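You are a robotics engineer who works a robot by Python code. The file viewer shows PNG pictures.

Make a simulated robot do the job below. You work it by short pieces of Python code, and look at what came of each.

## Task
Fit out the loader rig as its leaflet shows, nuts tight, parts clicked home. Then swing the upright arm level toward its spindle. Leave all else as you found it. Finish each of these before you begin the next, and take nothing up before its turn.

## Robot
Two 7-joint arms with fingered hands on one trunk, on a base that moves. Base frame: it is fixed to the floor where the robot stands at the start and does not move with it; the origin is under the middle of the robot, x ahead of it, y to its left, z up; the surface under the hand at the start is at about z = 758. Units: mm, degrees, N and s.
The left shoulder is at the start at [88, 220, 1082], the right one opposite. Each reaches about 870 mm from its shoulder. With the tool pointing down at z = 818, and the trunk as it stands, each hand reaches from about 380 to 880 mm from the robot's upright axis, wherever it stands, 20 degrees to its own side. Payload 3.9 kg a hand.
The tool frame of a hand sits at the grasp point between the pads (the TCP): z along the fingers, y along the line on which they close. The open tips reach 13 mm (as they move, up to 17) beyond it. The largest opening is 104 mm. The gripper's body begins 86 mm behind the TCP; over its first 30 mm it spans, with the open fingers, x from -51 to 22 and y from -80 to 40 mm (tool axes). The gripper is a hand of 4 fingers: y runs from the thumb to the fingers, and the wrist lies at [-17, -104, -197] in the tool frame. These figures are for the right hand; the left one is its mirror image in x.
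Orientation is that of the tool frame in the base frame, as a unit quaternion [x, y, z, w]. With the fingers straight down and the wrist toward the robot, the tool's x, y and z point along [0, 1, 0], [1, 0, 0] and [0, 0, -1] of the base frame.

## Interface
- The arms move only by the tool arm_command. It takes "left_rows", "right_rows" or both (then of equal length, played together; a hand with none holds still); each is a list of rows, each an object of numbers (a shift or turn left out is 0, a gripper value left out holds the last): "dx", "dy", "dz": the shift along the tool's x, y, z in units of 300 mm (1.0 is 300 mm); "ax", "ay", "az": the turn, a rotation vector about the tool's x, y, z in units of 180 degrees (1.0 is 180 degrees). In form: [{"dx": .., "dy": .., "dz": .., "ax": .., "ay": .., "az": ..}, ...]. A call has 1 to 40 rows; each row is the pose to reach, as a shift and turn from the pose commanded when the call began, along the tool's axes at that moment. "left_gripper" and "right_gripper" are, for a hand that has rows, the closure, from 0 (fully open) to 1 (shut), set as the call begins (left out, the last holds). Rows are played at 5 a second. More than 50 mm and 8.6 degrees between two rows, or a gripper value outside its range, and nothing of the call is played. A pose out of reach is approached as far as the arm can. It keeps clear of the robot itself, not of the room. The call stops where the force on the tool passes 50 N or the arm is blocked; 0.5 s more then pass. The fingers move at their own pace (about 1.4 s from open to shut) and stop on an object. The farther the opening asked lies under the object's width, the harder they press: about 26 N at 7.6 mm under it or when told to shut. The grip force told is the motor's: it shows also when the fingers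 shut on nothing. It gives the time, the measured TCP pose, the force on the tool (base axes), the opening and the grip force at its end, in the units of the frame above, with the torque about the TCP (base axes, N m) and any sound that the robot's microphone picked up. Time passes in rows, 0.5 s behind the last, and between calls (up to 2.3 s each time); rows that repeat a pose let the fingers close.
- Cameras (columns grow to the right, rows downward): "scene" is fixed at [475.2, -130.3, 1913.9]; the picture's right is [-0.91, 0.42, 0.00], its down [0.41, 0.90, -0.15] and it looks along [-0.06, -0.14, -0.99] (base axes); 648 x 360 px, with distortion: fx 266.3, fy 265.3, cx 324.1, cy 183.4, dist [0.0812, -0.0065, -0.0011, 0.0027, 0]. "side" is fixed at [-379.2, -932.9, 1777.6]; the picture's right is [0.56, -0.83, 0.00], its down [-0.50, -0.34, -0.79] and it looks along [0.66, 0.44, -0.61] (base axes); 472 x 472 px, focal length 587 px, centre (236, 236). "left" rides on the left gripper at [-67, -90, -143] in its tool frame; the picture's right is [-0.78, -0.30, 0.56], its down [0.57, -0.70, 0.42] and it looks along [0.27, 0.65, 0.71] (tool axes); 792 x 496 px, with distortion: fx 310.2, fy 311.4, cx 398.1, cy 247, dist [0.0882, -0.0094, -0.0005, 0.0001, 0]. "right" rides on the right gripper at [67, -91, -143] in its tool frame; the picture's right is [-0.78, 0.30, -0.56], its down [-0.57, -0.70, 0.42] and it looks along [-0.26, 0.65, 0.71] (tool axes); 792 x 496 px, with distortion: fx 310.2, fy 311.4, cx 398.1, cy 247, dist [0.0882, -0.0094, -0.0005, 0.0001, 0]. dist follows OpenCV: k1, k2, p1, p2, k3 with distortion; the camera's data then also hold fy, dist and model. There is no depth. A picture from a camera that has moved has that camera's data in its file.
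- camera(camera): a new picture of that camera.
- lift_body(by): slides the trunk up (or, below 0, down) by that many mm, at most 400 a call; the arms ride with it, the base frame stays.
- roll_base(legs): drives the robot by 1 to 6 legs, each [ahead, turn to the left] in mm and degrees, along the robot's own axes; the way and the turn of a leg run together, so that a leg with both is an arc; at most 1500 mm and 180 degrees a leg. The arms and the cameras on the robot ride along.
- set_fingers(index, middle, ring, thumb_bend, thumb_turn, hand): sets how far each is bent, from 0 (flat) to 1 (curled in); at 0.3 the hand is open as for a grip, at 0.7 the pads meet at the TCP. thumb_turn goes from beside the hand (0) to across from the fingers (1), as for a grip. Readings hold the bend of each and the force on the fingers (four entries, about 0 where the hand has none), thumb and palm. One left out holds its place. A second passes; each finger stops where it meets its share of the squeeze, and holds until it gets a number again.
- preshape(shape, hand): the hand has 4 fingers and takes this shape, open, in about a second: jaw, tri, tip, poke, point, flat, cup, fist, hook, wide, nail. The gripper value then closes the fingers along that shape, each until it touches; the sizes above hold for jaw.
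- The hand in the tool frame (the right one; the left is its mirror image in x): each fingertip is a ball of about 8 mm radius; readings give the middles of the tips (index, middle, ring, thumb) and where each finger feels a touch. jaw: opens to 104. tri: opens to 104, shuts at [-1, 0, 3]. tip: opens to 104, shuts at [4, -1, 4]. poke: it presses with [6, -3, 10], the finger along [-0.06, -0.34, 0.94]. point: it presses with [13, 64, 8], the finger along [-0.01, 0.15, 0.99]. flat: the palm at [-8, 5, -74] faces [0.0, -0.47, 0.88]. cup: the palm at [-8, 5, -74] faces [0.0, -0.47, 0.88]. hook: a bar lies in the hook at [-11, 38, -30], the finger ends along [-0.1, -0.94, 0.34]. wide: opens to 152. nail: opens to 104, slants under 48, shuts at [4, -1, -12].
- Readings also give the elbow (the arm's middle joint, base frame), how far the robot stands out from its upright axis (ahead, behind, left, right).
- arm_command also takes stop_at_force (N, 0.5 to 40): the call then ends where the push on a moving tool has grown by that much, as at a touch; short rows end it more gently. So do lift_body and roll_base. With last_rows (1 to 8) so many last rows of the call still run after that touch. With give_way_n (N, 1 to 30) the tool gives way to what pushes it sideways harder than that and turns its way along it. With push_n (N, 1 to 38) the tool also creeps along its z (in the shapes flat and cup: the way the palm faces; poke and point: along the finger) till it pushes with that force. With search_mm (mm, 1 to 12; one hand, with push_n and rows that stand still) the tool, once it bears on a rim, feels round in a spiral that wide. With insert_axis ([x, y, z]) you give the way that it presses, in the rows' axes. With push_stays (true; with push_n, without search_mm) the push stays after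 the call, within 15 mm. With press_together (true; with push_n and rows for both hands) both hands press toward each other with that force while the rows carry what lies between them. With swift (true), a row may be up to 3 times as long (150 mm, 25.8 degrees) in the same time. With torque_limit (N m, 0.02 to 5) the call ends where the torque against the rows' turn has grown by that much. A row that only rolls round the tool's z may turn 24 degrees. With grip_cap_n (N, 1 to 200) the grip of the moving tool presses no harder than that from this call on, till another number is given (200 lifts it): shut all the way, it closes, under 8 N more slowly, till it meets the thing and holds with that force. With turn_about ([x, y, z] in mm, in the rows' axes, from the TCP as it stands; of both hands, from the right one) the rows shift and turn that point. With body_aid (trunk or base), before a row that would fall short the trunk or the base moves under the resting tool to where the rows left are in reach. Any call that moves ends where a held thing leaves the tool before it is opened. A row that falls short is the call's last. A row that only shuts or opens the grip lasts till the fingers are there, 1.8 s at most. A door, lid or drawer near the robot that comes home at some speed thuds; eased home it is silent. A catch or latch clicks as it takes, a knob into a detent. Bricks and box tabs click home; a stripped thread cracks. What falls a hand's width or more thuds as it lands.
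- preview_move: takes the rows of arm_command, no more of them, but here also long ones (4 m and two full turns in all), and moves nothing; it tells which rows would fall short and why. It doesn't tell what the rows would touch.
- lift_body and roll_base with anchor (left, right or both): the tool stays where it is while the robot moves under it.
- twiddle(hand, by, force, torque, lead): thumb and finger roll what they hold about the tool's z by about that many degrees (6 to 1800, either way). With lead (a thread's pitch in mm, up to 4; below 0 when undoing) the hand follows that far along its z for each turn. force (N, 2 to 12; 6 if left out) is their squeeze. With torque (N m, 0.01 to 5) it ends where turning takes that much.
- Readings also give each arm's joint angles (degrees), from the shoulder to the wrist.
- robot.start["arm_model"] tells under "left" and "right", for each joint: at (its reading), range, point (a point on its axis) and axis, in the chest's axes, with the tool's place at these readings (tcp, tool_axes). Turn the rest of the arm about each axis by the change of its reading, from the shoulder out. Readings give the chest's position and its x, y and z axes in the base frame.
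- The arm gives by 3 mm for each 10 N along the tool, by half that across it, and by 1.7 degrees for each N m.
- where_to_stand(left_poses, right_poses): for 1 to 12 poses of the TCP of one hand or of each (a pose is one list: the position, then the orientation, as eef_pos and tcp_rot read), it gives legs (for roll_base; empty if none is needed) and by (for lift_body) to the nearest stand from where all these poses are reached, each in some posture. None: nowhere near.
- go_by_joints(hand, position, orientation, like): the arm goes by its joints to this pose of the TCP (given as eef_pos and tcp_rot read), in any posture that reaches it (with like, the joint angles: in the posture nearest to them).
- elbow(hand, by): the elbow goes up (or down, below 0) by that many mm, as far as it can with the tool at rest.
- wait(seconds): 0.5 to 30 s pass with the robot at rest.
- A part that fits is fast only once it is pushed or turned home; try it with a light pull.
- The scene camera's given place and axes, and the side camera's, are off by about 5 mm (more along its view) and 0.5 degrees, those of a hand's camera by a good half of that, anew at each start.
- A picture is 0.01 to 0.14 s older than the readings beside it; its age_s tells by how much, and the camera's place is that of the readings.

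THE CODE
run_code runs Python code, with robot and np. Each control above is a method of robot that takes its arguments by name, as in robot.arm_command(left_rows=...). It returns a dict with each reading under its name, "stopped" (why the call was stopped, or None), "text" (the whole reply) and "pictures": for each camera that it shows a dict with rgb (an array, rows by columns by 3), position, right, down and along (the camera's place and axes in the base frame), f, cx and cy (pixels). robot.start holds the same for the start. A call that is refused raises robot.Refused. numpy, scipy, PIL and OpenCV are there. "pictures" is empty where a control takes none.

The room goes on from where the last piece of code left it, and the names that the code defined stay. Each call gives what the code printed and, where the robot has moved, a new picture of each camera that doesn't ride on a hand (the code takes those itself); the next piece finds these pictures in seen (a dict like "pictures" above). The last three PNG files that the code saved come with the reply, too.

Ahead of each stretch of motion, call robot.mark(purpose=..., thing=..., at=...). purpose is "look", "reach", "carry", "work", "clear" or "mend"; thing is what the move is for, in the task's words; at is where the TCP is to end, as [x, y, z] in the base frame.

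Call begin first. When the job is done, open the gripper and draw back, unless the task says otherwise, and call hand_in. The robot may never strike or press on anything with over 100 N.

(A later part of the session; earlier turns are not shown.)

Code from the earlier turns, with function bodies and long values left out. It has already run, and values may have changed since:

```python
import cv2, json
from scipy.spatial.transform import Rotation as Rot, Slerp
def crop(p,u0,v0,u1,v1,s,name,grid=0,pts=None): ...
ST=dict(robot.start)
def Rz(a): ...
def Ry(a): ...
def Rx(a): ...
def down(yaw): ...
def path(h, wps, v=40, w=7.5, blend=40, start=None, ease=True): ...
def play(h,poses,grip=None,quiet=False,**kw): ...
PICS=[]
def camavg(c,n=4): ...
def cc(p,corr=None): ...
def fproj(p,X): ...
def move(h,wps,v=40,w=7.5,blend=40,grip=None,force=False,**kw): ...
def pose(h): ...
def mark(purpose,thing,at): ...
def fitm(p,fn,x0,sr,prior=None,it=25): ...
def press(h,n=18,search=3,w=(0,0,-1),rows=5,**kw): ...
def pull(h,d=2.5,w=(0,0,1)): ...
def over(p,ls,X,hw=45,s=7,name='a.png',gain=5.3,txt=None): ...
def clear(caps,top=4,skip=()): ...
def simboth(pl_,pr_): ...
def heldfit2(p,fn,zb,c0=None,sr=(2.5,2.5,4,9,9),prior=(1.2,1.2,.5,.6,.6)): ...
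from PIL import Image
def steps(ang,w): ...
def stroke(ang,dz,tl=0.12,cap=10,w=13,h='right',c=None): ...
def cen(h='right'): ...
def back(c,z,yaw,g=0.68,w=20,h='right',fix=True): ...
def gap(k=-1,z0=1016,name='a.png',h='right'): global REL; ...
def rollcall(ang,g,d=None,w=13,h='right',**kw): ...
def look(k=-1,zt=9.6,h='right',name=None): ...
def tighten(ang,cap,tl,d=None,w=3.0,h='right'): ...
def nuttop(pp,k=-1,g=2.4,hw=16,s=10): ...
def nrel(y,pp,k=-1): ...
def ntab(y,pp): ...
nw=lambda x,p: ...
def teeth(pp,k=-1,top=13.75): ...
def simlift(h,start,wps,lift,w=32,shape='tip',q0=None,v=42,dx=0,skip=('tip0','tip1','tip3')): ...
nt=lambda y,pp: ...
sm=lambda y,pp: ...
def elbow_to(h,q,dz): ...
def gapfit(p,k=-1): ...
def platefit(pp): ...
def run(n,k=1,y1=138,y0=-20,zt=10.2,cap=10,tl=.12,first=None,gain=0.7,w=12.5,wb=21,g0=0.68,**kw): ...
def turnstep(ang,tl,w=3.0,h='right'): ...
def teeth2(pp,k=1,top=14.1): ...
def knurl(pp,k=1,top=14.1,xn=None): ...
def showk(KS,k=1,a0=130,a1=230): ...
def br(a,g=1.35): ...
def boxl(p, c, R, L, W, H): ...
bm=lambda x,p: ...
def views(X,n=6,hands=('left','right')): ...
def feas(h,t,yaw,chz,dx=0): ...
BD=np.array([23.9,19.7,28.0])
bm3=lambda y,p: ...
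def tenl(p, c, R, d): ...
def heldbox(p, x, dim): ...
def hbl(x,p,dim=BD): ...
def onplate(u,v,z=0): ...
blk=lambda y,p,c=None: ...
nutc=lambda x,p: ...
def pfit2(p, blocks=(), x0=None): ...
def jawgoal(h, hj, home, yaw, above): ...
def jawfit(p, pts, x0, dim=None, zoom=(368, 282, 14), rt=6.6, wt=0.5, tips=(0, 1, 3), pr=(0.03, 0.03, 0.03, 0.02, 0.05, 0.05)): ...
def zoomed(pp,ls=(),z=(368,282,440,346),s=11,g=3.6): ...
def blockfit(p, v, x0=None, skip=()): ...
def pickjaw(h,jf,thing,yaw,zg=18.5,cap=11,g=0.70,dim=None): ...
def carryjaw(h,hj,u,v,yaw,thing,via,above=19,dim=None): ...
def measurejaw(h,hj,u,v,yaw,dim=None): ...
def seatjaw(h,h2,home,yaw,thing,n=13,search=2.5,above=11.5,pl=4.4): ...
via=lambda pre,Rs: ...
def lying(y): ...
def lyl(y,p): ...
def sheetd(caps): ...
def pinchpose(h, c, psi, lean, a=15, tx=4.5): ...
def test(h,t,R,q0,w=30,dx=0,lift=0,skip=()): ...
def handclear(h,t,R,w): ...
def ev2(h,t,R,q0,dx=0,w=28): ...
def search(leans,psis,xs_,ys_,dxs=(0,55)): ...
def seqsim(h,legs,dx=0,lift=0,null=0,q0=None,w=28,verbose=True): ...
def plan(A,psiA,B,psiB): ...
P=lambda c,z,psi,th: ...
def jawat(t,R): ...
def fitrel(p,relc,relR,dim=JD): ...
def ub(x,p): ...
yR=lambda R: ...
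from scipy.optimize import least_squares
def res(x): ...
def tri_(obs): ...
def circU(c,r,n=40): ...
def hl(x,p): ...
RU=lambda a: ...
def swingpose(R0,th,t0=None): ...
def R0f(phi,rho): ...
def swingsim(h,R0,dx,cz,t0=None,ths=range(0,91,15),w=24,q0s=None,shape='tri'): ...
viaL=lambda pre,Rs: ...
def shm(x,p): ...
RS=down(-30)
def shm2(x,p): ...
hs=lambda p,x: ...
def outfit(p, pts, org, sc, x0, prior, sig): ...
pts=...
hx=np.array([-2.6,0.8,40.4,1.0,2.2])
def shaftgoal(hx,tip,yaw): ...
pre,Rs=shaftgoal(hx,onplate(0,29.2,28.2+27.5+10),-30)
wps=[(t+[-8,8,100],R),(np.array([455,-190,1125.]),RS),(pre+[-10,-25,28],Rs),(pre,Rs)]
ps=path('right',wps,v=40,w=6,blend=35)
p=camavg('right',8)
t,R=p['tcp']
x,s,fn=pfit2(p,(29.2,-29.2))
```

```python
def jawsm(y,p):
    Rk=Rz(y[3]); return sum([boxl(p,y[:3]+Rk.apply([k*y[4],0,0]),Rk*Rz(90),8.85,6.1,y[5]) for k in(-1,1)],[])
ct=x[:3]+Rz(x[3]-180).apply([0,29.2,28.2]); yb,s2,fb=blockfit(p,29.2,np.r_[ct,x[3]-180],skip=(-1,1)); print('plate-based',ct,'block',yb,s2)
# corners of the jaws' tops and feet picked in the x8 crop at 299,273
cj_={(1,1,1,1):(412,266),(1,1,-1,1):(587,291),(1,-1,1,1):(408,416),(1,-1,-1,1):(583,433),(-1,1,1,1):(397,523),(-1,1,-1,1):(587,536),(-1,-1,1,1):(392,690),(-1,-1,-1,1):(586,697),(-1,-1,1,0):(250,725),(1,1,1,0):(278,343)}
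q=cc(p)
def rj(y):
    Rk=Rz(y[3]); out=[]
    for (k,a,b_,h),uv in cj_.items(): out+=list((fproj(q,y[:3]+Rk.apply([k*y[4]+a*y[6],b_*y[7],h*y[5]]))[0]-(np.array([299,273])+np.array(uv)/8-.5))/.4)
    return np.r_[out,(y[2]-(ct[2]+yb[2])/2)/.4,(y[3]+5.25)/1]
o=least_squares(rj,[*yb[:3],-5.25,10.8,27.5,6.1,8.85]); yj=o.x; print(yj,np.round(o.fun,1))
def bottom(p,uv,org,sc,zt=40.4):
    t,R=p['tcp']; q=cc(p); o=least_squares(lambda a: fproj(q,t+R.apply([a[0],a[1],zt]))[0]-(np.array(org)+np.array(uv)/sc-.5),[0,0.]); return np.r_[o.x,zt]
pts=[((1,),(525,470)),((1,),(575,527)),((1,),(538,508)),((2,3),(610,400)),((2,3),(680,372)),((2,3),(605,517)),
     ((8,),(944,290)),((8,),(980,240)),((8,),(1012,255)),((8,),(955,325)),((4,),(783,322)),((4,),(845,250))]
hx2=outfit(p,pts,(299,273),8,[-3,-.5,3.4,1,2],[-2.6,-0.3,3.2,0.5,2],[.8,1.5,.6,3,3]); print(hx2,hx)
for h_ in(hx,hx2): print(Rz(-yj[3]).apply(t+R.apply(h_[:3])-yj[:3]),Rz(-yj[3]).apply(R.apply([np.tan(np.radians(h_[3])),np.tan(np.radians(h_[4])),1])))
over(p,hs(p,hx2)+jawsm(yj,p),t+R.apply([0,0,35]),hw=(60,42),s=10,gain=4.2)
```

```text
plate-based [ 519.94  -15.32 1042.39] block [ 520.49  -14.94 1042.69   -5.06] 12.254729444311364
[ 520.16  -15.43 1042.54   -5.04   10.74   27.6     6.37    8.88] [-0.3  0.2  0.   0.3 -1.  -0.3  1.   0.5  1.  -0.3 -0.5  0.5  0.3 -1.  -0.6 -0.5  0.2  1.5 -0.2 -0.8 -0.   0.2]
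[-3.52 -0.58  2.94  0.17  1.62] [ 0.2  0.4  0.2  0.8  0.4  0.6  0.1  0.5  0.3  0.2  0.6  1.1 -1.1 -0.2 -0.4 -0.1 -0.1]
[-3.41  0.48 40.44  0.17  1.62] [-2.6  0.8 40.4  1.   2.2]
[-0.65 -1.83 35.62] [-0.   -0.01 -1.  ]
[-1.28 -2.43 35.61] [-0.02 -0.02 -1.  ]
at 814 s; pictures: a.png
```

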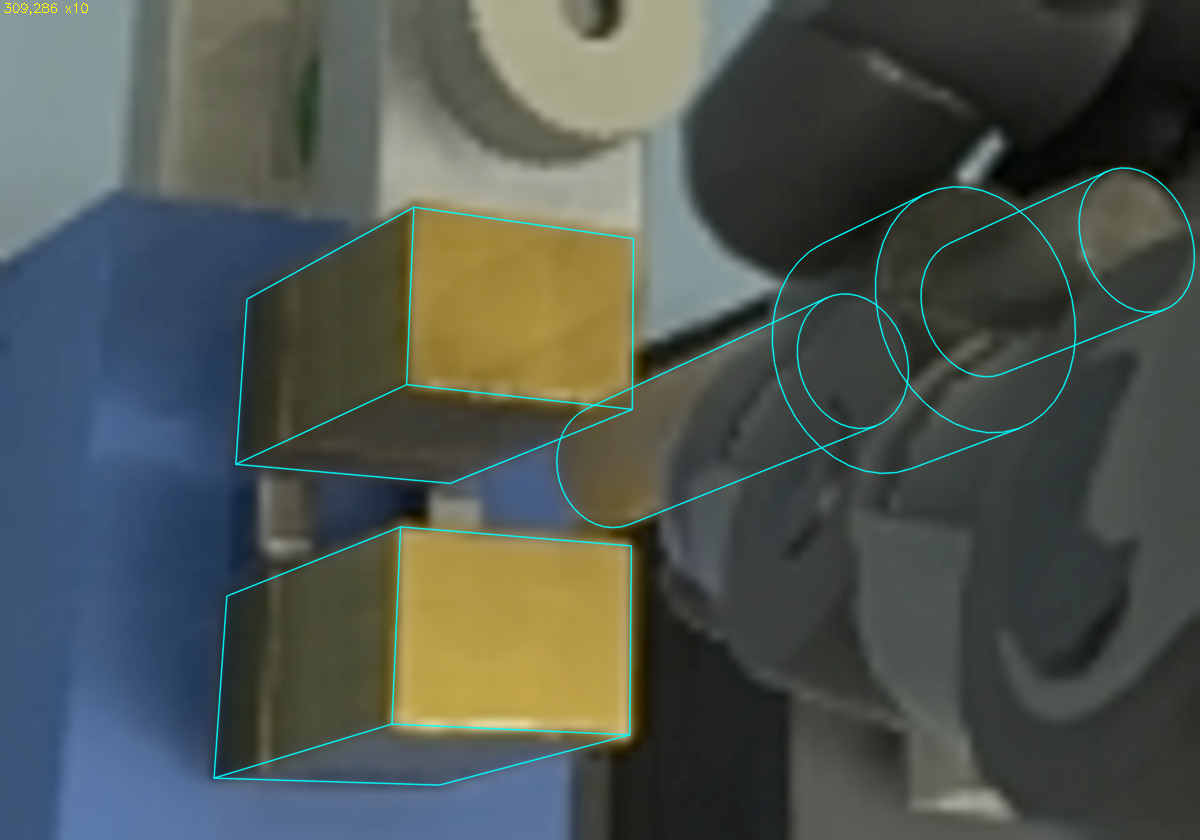

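```python
hx=np.array([-3.2,0.55,40.4,0.5,1.9])
pre,Rs=shaftgoal(hx,yj[:3]+[0,0,29.6],-30); print(pre-t)
r=move('right',[(pre,Rs)],v=4,w=2,blend=1)
def slotfit(p,yj):
    t,R=p['tcp']; x,s,fn=pfit2(p,(29.2,-29.2)); ct=x[:3]+Rz(x[3]-180).apply([0,29.2,28.35])
    jm=lambda y,p: sum([boxl(p,np.r_[y[:2],ct[2]]+Rz(-5.1).apply([k*10.74,0,0]),Rz(84.9),8.85,6.3,27.6) for k in(-1,1)],[])
    y,s2=fitm(p,jm,ct[:2],[2.5,2.5],it=12); c=np.r_[y,ct[2]]; print('plate',ct,round(s,1),'jaws',c,round(s2,1),'tip rel',Rz(5.1).apply(t+R.apply(hx[:3])-c))
    over(p,hs(p,hx)+jm(y,p),t+R.apply([0,0,30]),hw=(60,42),s=10,gain=4.2); over(p,[],t+R.apply([0,0,30]),hw=(60,42),s=10,gain=4.2,name='b.png'); return c
p=camavg('right',8); t,R=p['tcp']; cS=slotfit(p,yj)
```

```text
[ 0.9   1.7  -5.98]
right pos [ 524.58  -12.99 1112.84] z [-0.027, 0.015, -1.0] yaw -29.9 F [-0.3, 0.1, -1.0] w 3.5 gf 11.7 t 814.3
  q [102.0, 24.0, -72.0, 56.0, 65.0, -94.0, 80.0]
plate [ 521.3   -14.05 1041.82] 11.2 jaws [ 521.34  -13.75 1041.82] 13.9 tip rel [ 1.16 -1.56 30.62]
at 814 s; pictures: scene, side, a.png, b.png
```

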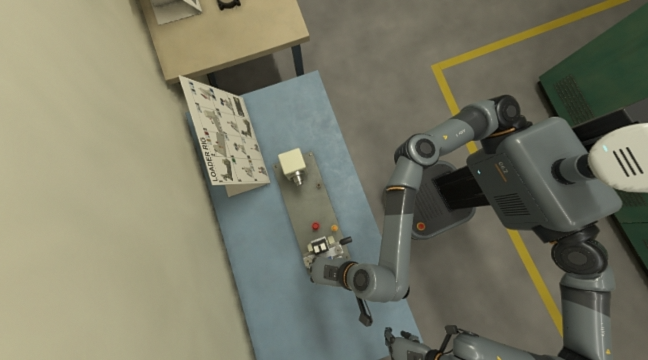

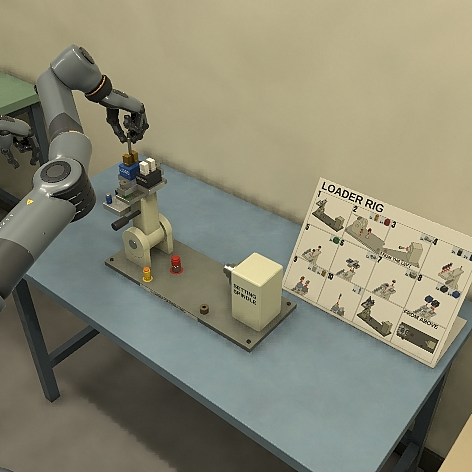

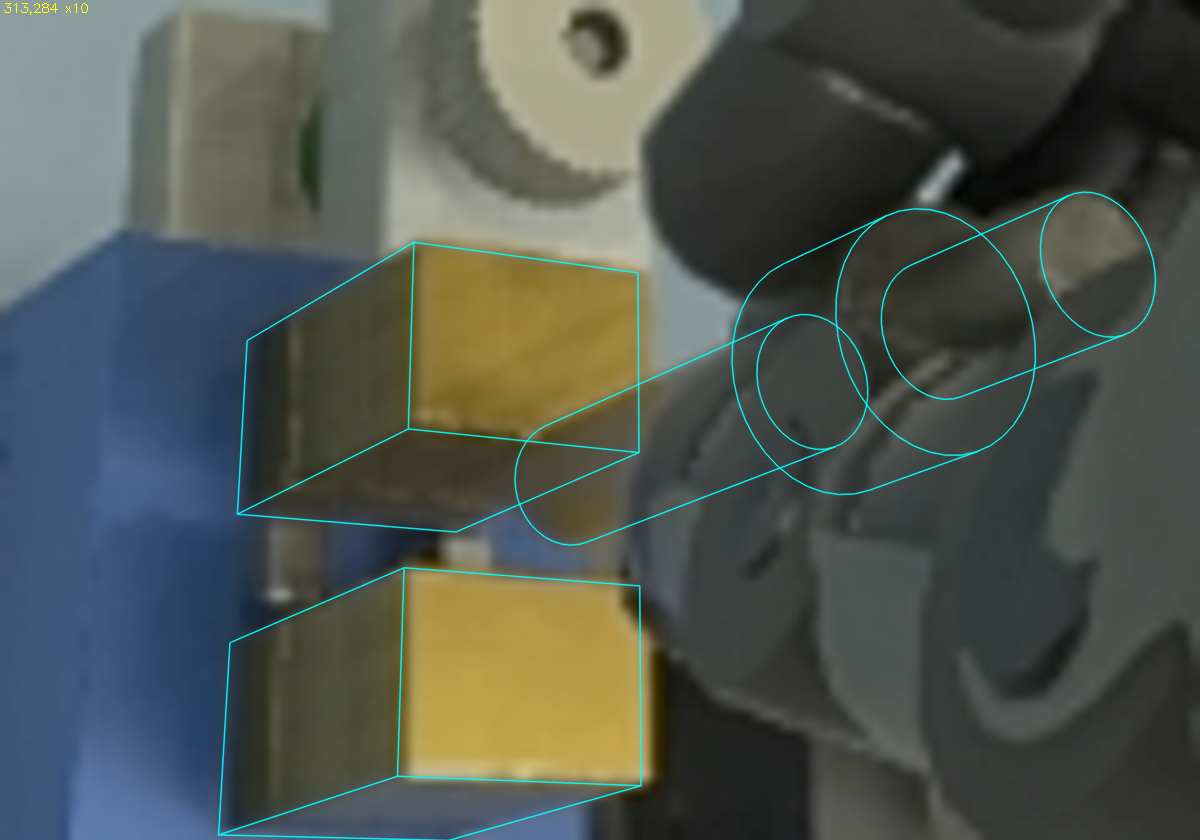

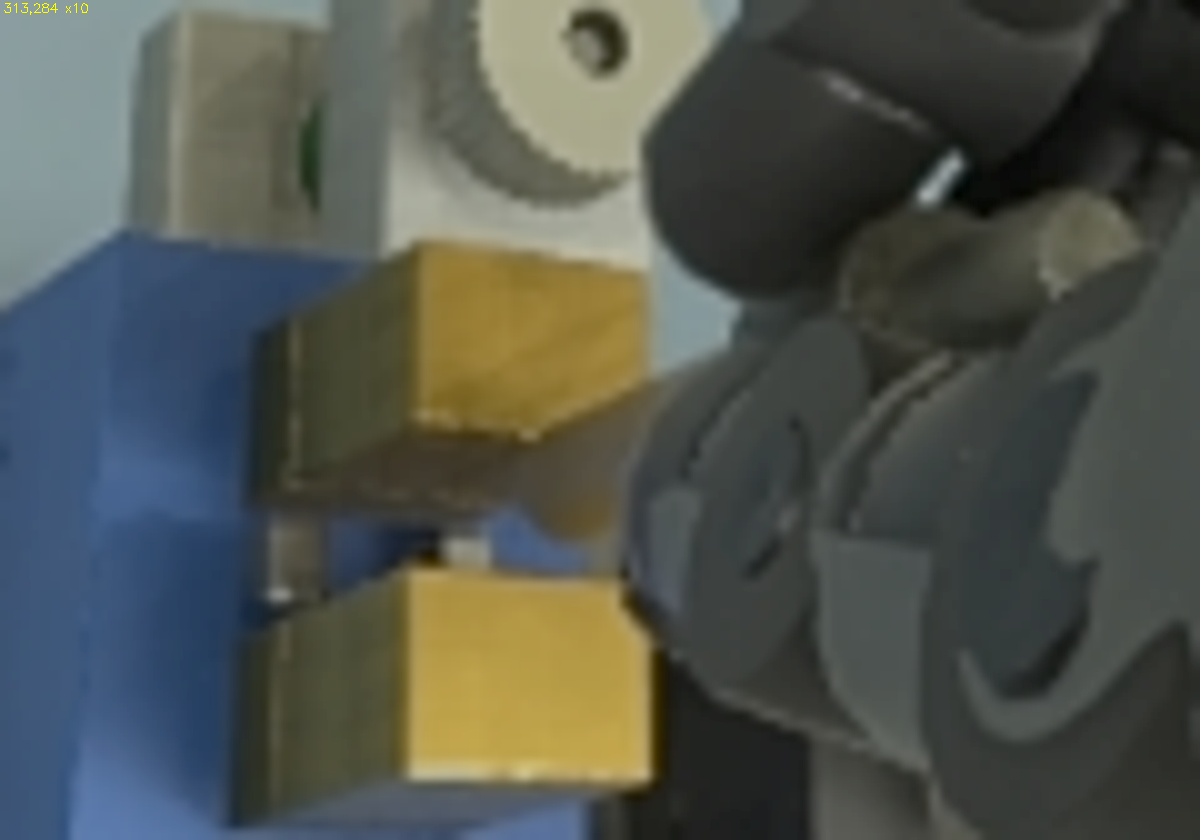

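```python
d=Rz(-5.1).apply([-0.7,0.8,0])
mark('work','shaft',t+d-[0,0,30.5])
ps=[(t+d+[0,0,-z],R) for z in(1,3,6,10,14,18)]
r=play('right',ps,stop_at_force=2.0); print(ST['right_finger forces'])
p=camavg('right',8); t1=t; t,R=p['tcp']; print(t-t1); cS=slotfit(p,yj)
```

```text
right pos [ 522.78  -12.11 1093.68] z [-0.031, 0.017, -0.999] yaw -30.1 F [0.2, 0.0, -0.4] w 3.6 gf 11.8 t 815.9
[5.5, 7.3, 0.0, 0.1, 10.3, 0.1]
[ -1.8    0.88 -19.15]
plate [ 519.77  -15.51 1039.67] 10.3 jaws [ 520.51  -15.74 1039.67] 11.3 tip rel [-0.21  1.25 13.62]
at 816 s; pictures: scene, side, a.png, b.png
```

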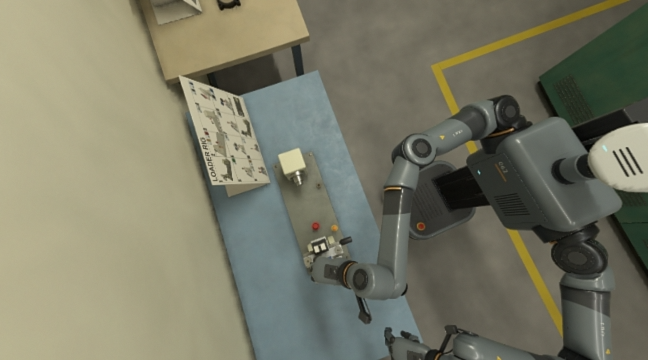

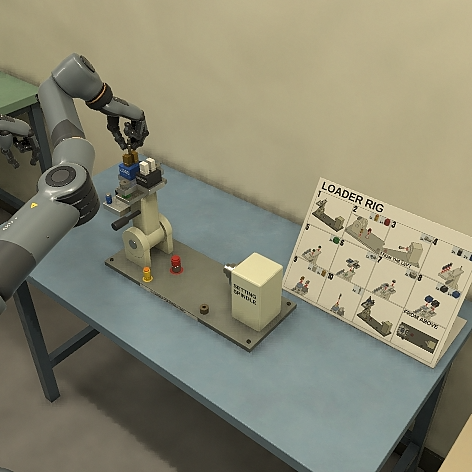

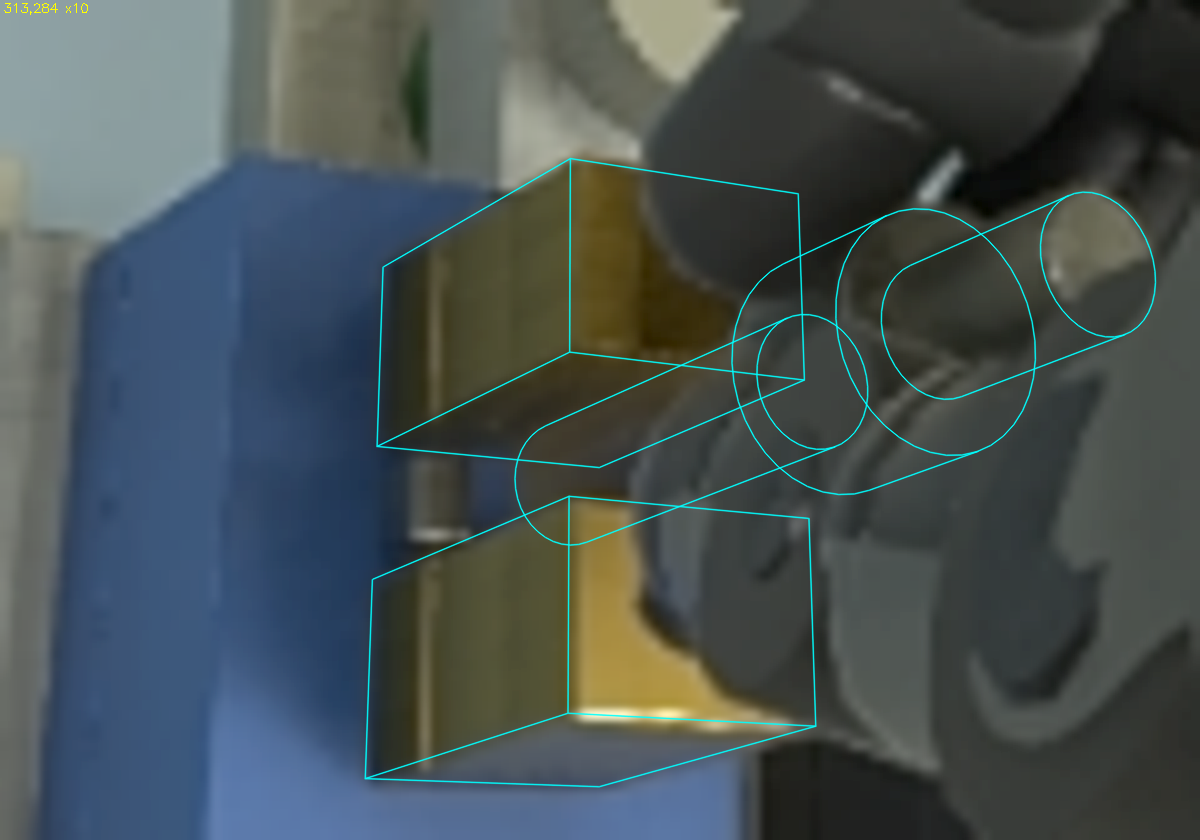

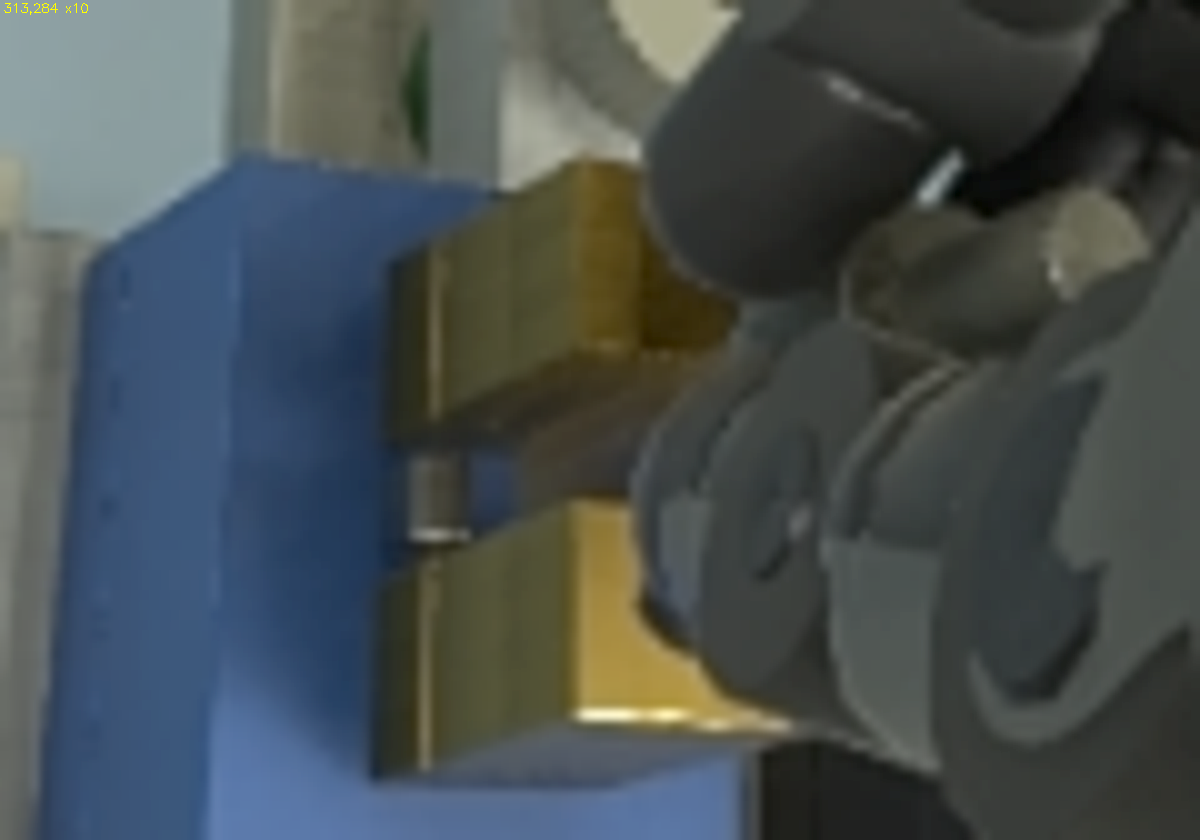

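```python
d=Rz(-5.1).apply([0,-0.8,0]); t0=t.copy()
r=play('right',[(t+d+[0,0,-z],R) for z in(2.5,5.5)],quiet=True)
r=press('right',11,2); ok='snap' in r['text'] or 'click' in r['text']; print(ok,ST['right_touch'])
p=camavg('right',8); t,R=p['tcp']; print(t-t0); cS=slotfit(p,yj)
```

```text
right pos [ 523.06  -11.61 1082.17] z [-0.02, 0.017, -1.0] yaw -30.1 F [-0.7, 1.0, 2.2] w 3.8 gf 12.1 t 818.6
  > the right tool went since the first touch: [-0.2, 0.8, -1.0]
  > heard: snap
  > stopped in row 5 (right hand): it sank and bears again, or is held from two sides; the commanded pose is now the measured one
  moved [ 0.16  0.01 -6.45] ff [6.6, 7.2, 0.0, 0.1, 11.4, 0.0] meanF [0.52, 0.22, 5.16]
True [[3.1, 5.0, 3.4], [-8.4, 5.7, 2.6], None, [-1.3, -5.9, 3.4]]
[  0.28   0.5  -11.51]
plate [ 520.49  -14.86 1039.47] 10.1 jaws [ 520.98  -14.96 1039.47] 9.5 tip rel [0.03 1.   2.28]
at 819 s; pictures: scene, side, a.png, b.png
```

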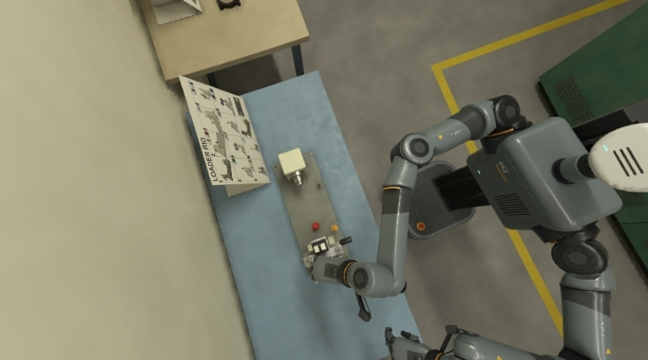

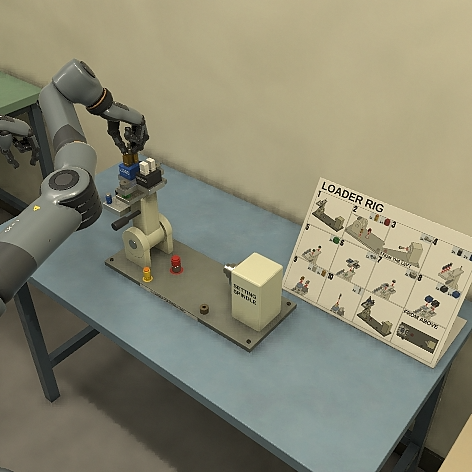

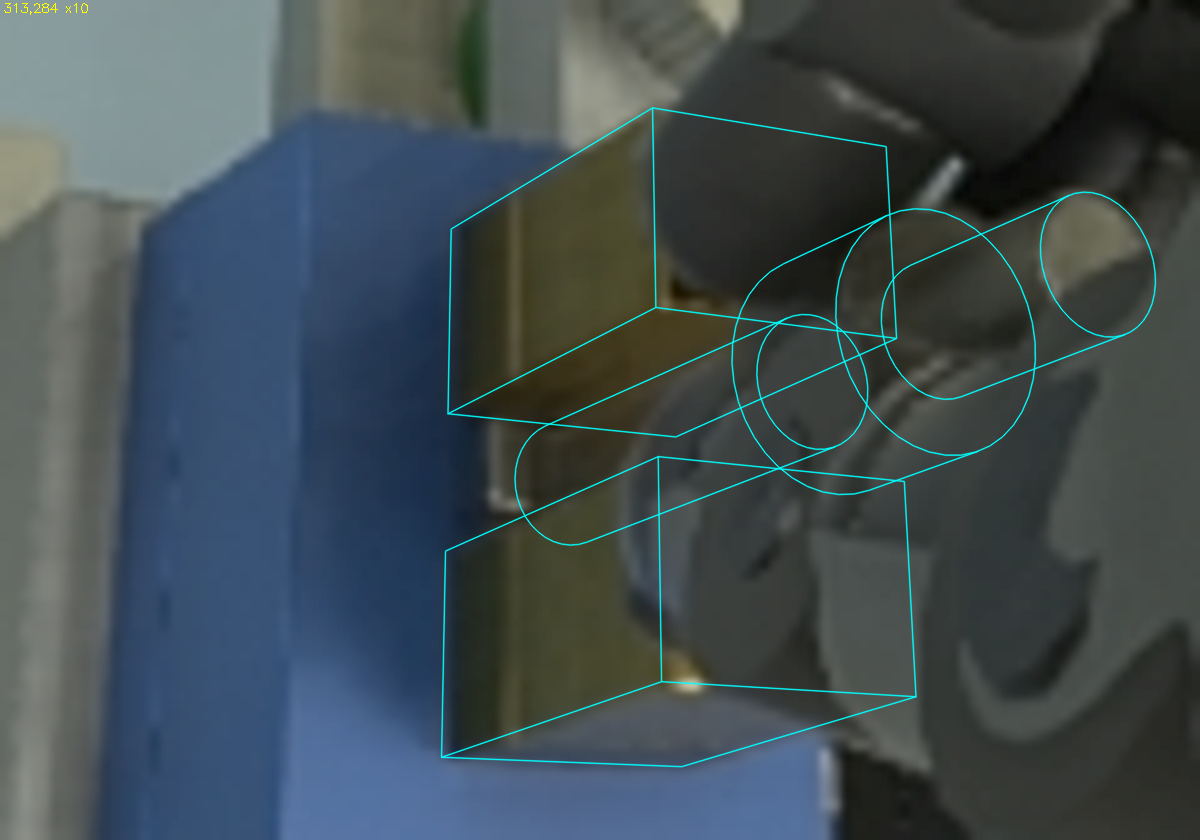

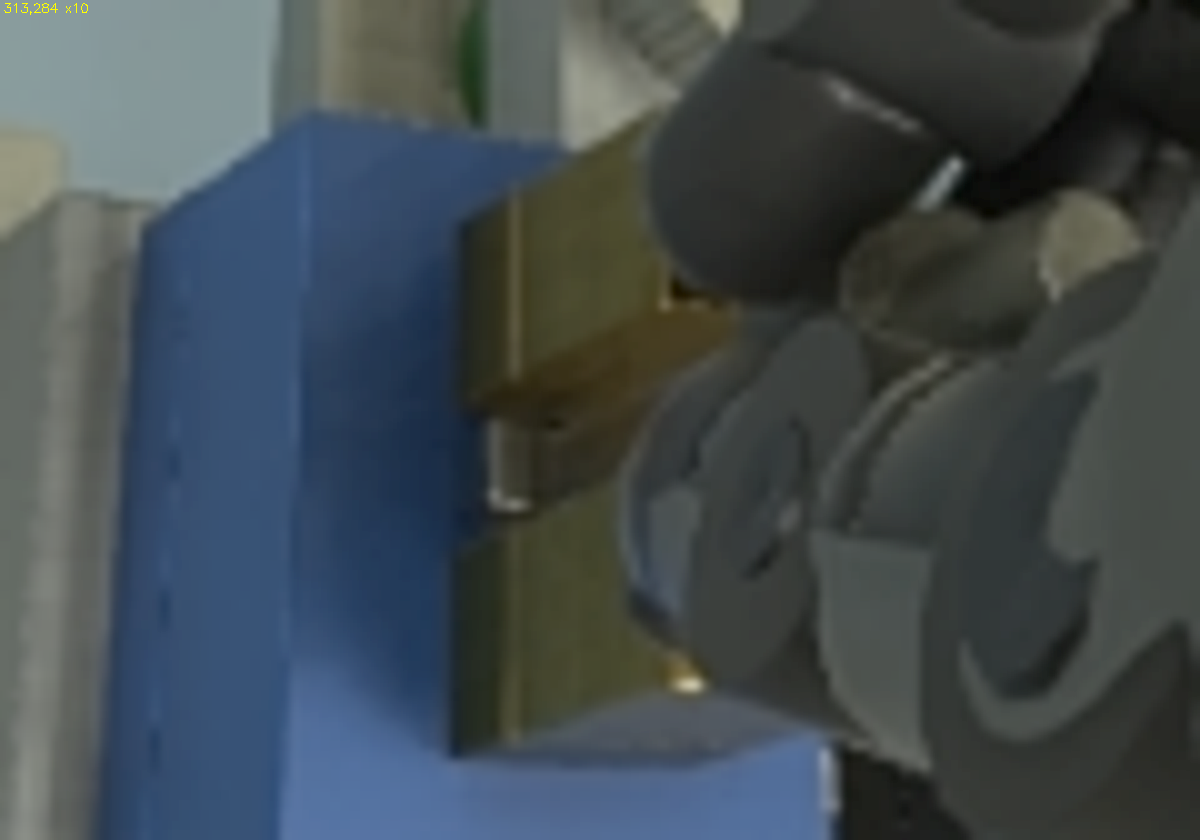

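```python
F=pull('right',4.4); print(ST['right_touch'],ST['right_finger forces'])
p=camavg('right',8); t,R=p['tcp']; cS=slotfit(p,yj)
```

```text
right pos [ 523.58  -12.97 1084.7 ] z [-0.023, 0.018, -1.0] yaw -30.1 F [-0.2, 0.5, -2.8] w 3.1 gf 12.5 t 819.6
  > heard: pop
  pull: moved 2.5 of 4.4, force 2.4 [-0.75  0.18 -2.43]
[[2.4, 3.7, 4.1], [-7.8, 5.5, 4.1], None, [-1.5, -5.7, 2.9]] [6.3, 7.2, 0.0, 0.1, 9.7, 0.0]
plate [ 520.03  -15.77 1040.9 ] 9.6 jaws [ 521.54  -17.15 1040.9 ] 9.5 tip rel [-0.18  1.84  3.39]
at 820 s; pictures: scene, side, a.png, b.png
```

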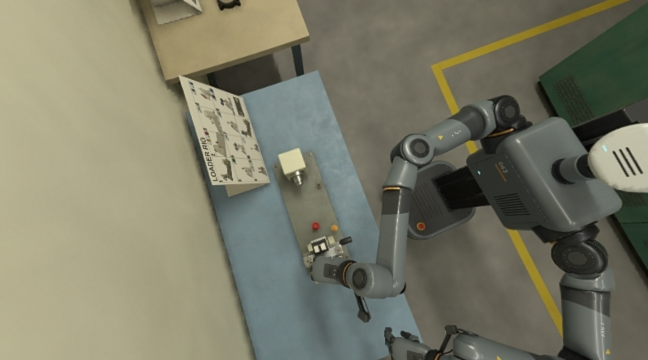

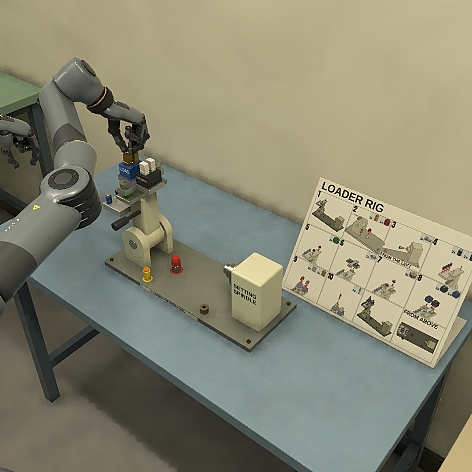

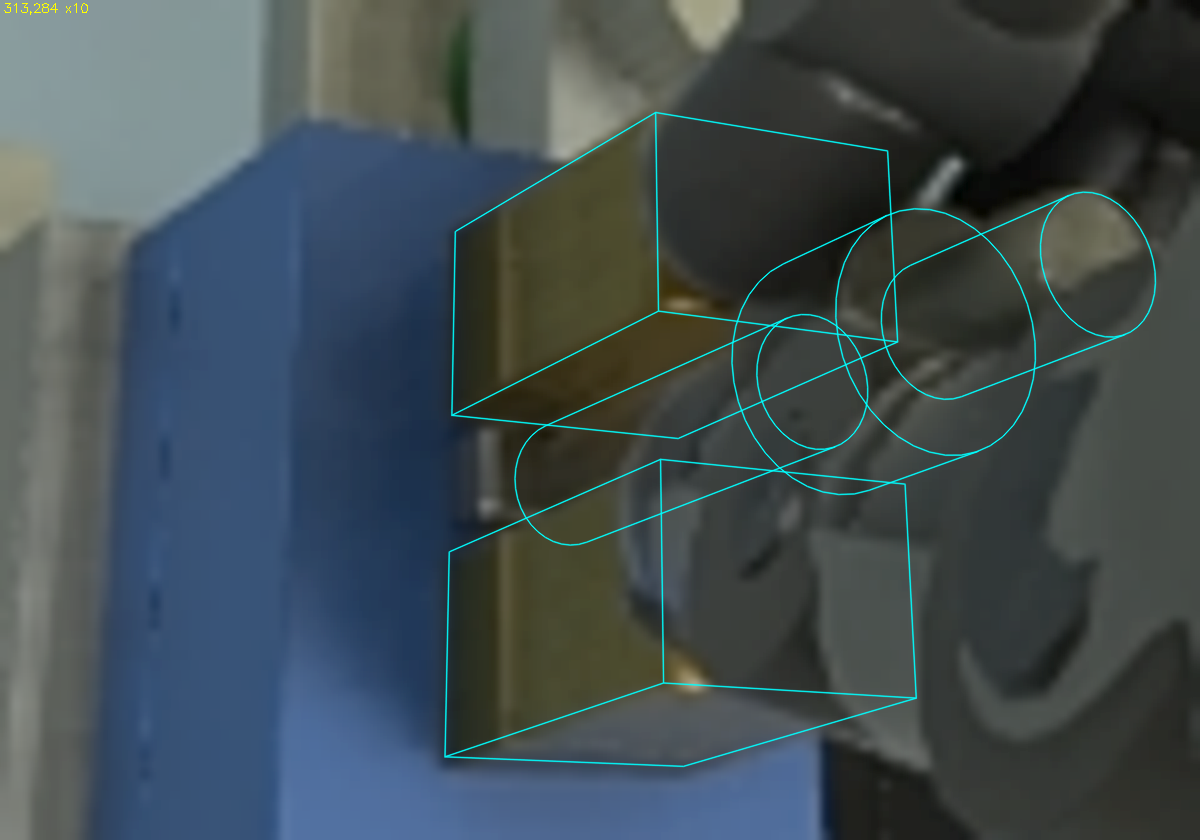

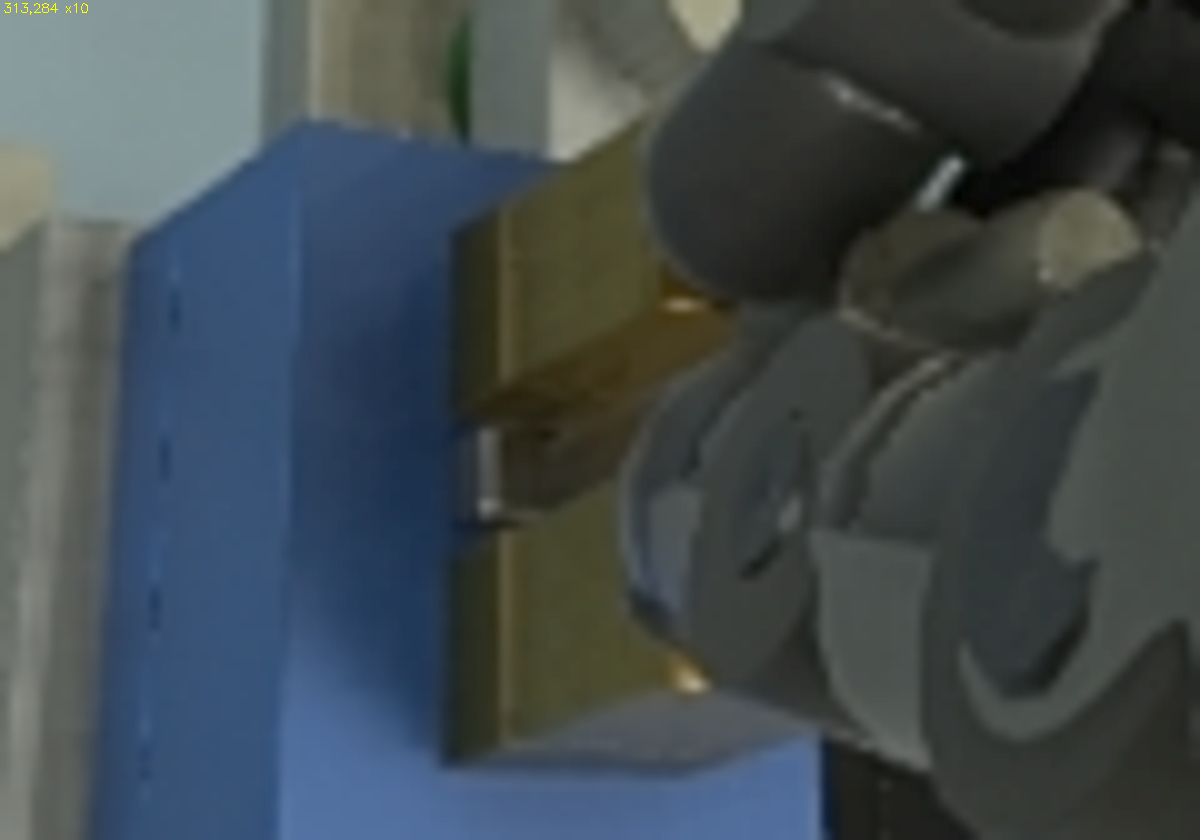

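```python
pa,pb=PICS[-2],PICS[-1]; print([(q_['i'],q_['name']) for q_ in PICS[-5:]])
ims=[np.clip(crop(q_['rgb'],318,288,392,366,11,None).astype(float)**0.7*7,0,255).astype(np.uint8) for q_ in(pa,pb)]
Image.fromarray(np.hstack(ims)).save('a.png')
def shift(a,b,box):
    x0,y0,x1,y1=box; A=cv2.resize(a['rgb'].astype(np.float32).mean(2),None,fx=8,fy=8,interpolation=cv2.INTER_CUBIC); B_=cv2.resize(b['rgb'].astype(np.float32).mean(2),None,fx=8,fy=8,interpolation=cv2.INTER_CUBIC)
    m=cv2.matchTemplate(B_[y0*8-32:y1*8+32,x0*8-32:x1*8+32],A[y0*8:y1*8,x0*8:x1*8],cv2.TM_CCOEFF_NORMED); _,v,_,l=cv2.minMaxLoc(m); return (np.array(l)-32)/8,round(v,2)
for n_,bx in dict(blockcorner=(338,291,352,301),blockfoot=(322,302,333,314),farjaw=(355,300,372,320),nearjaw=(354,342,372,364),guide=(358,324,365,338),top=(336,276,362,292),shafttop=(412,300,428,314),shelf=(270,290,320,330)).items(): print(n_,shift(pa,pb,bx))
```

```text
[(242, 'right'), (243, 'right'), (244, 'right'), (245, 'right'), (246, 'right')]
blockcorner (array([-1.12,  1.25]), 0.98)
blockfoot (array([-1.5,  2. ]), 0.97)
farjaw (array([-0.75,  0.88]), 0.98)
nearjaw (array([-0.75,  0.88]), 0.99)
guide (array([-1.  ,  0.62]), 0.85)
top (array([-1.25,  1.88]), 0.99)
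shafttop (array([-0.12, -0.25]), 0.98)
shelf (array([-1.12,  1.75]), 0.98)
at 820 s; pictures: a.png
```

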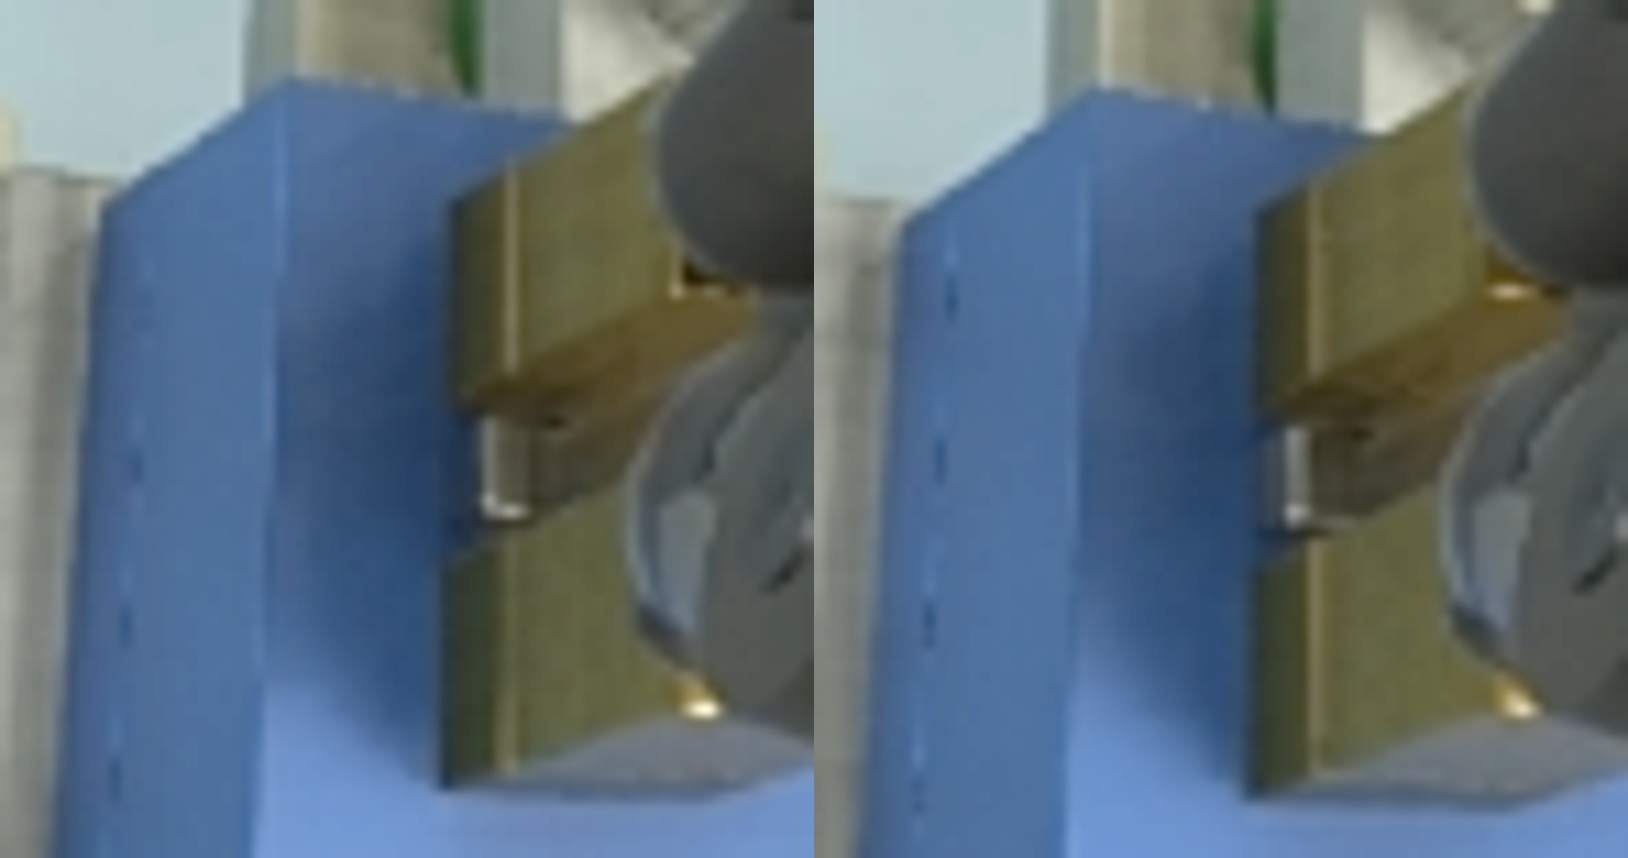

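```python
mark('mend','shaft',t+[0,0,8]); t0=t.copy()
r=play('right',[(t+[0,0,z],R) for z in(2,4,6,8,8)],stop_at_force=4); print(ST['right_finger forces'],ST.get('right_mean force'),ST['right_moment'])
p=camavg('right',8); t,R=p['tcp']; print(t-t0); cS=slotfit(p,yj)
```

```text
right pos [ 525.99  -13.47 1091.84] z [-0.022, 0.015, -1.0] yaw -30.1 F [-0.6, -0.3, -2.8] w 3.1 gf 12.3 t 820.9
[6.5, 7.0, 0.1, 0.0, 9.5, 0.1] None [0.02, 0.02, -0.02]
[ 2.41 -0.5   7.14]
plate [ 522.53  -16.71 1039.8 ] 8.9 jaws [ 525.3   -20.68 1039.8 ] 9.0 tip rel [-1.73  4.63 11.63]
at 821 s; pictures: scene, side, a.png, b.png
```

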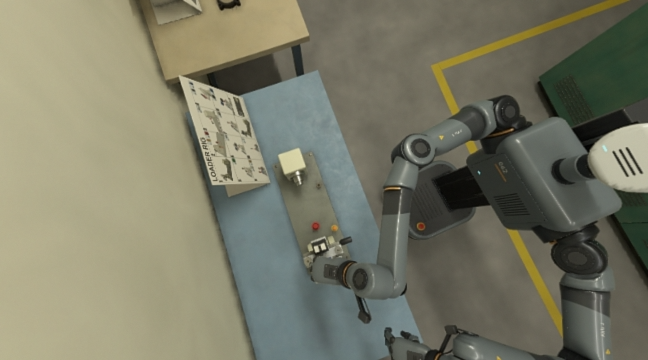

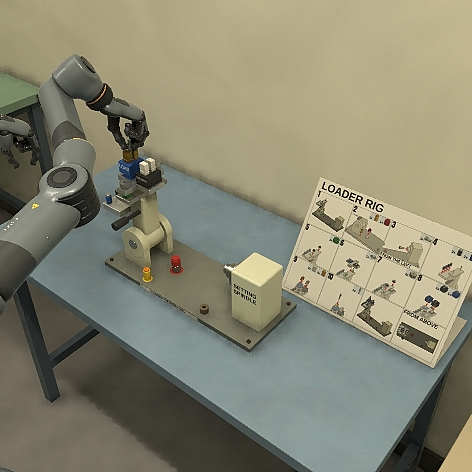

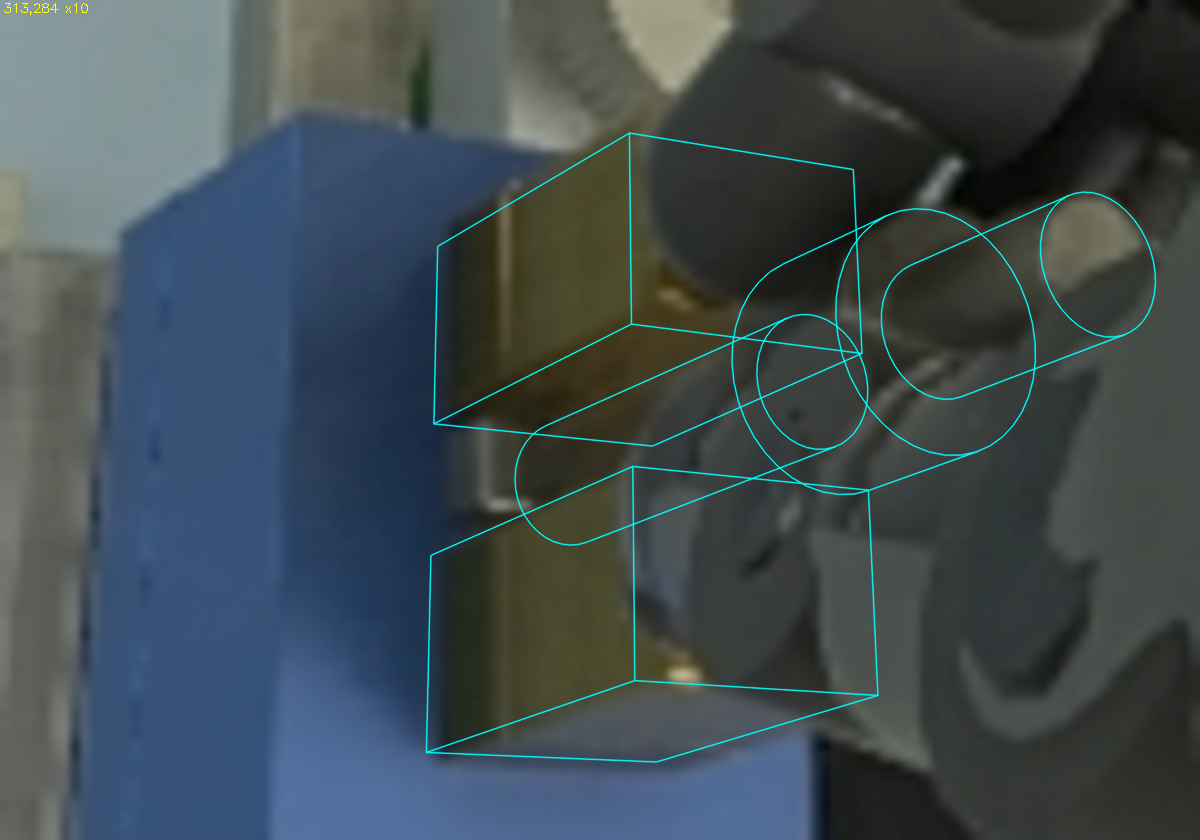

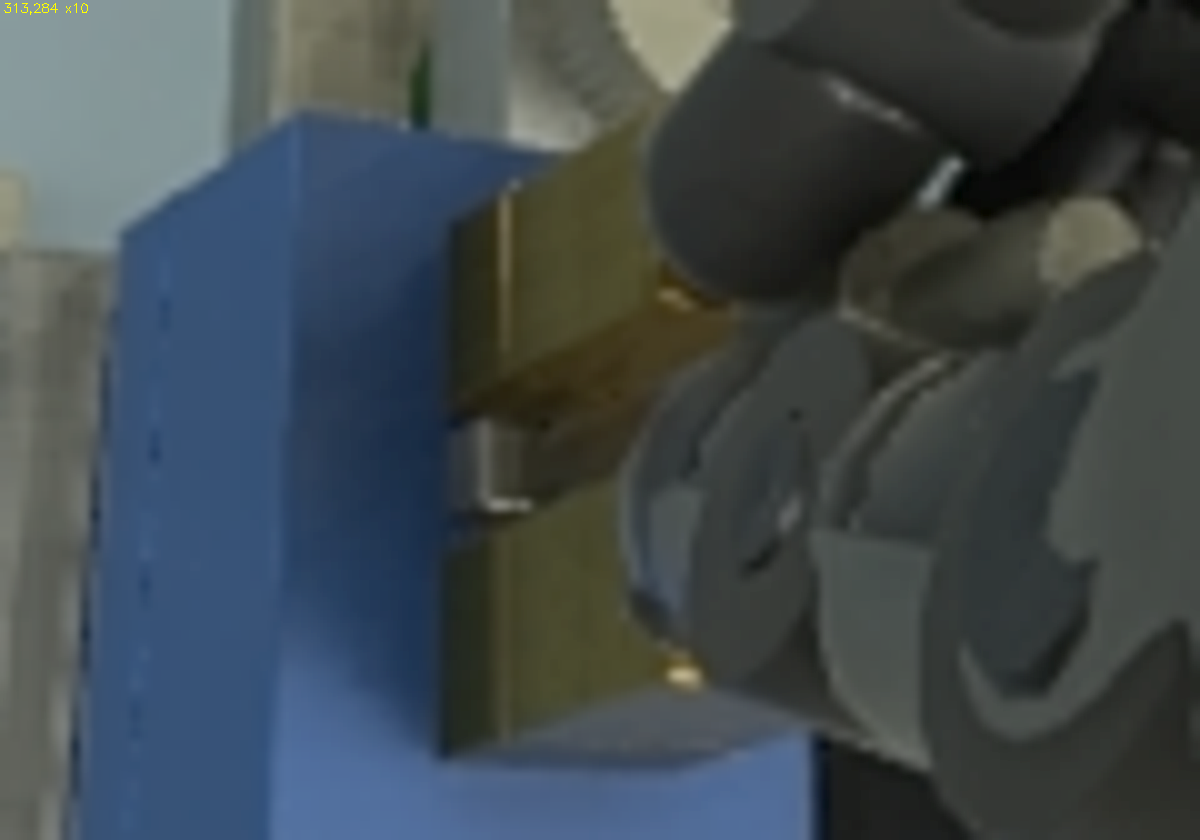

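```python
pS9=p
x,s,fn=pfit2(p,(-29.2,)); ct=x[:3]+Rz(x[3]-180).apply([0,29.2,0.2]); print('plate',x,s,'seat',ct)
def asm(y,p):
    Rk=Rz(y[3])*Rx(y[4])*Ry(y[5]); top=np.array(y[:3]); 
    return boxl(p,top-Rk.apply([0,0,28]),Rk,*BD)+sum([boxl(p,top+Rk.apply([k*10.74,0,0]),Rk*Rz(90),8.85,6.3,27.6)[:] for k in(-1,1)],[])
tip=t+R.apply(hx[:3]); print('shaft tip',tip)
ya,s2=fitm(p,asm,[*tip,-5.2,0,0],[3,3,3,5,4,4],prior=[.3,.3,.8,.2,.2,.2],it=30); Rk=Rz(ya[3])*Rx(ya[4])*Ry(ya[5]); print(ya,s2,'bottom rel seat',Rz(5.2).apply(ya[:3]-Rk.apply([0,0,28])-ct))
over(p,asm(ya,p)+fn(x,p),t+R.apply([0,0,50]),hw=(95,85),s=6,gain=4.4); over(p,[],t+R.apply([0,0,50]),hw=(95,85),s=6,gain=4.4,name='b.png')
```

```text
plate [ 519.72  -45.52 1011.02  174.86] 9.573696904856066 seat [ 522.34  -16.44 1011.22]
shaft tip [ 523.98  -15.92 1051.43]
[ 523.18  -14.88 1051.26   -5.74    1.53    0.63] 11.093096717108622 bottom rel seat [ 0.39  2.38 12.05]
at 821 s; pictures: a.png, b.png
```

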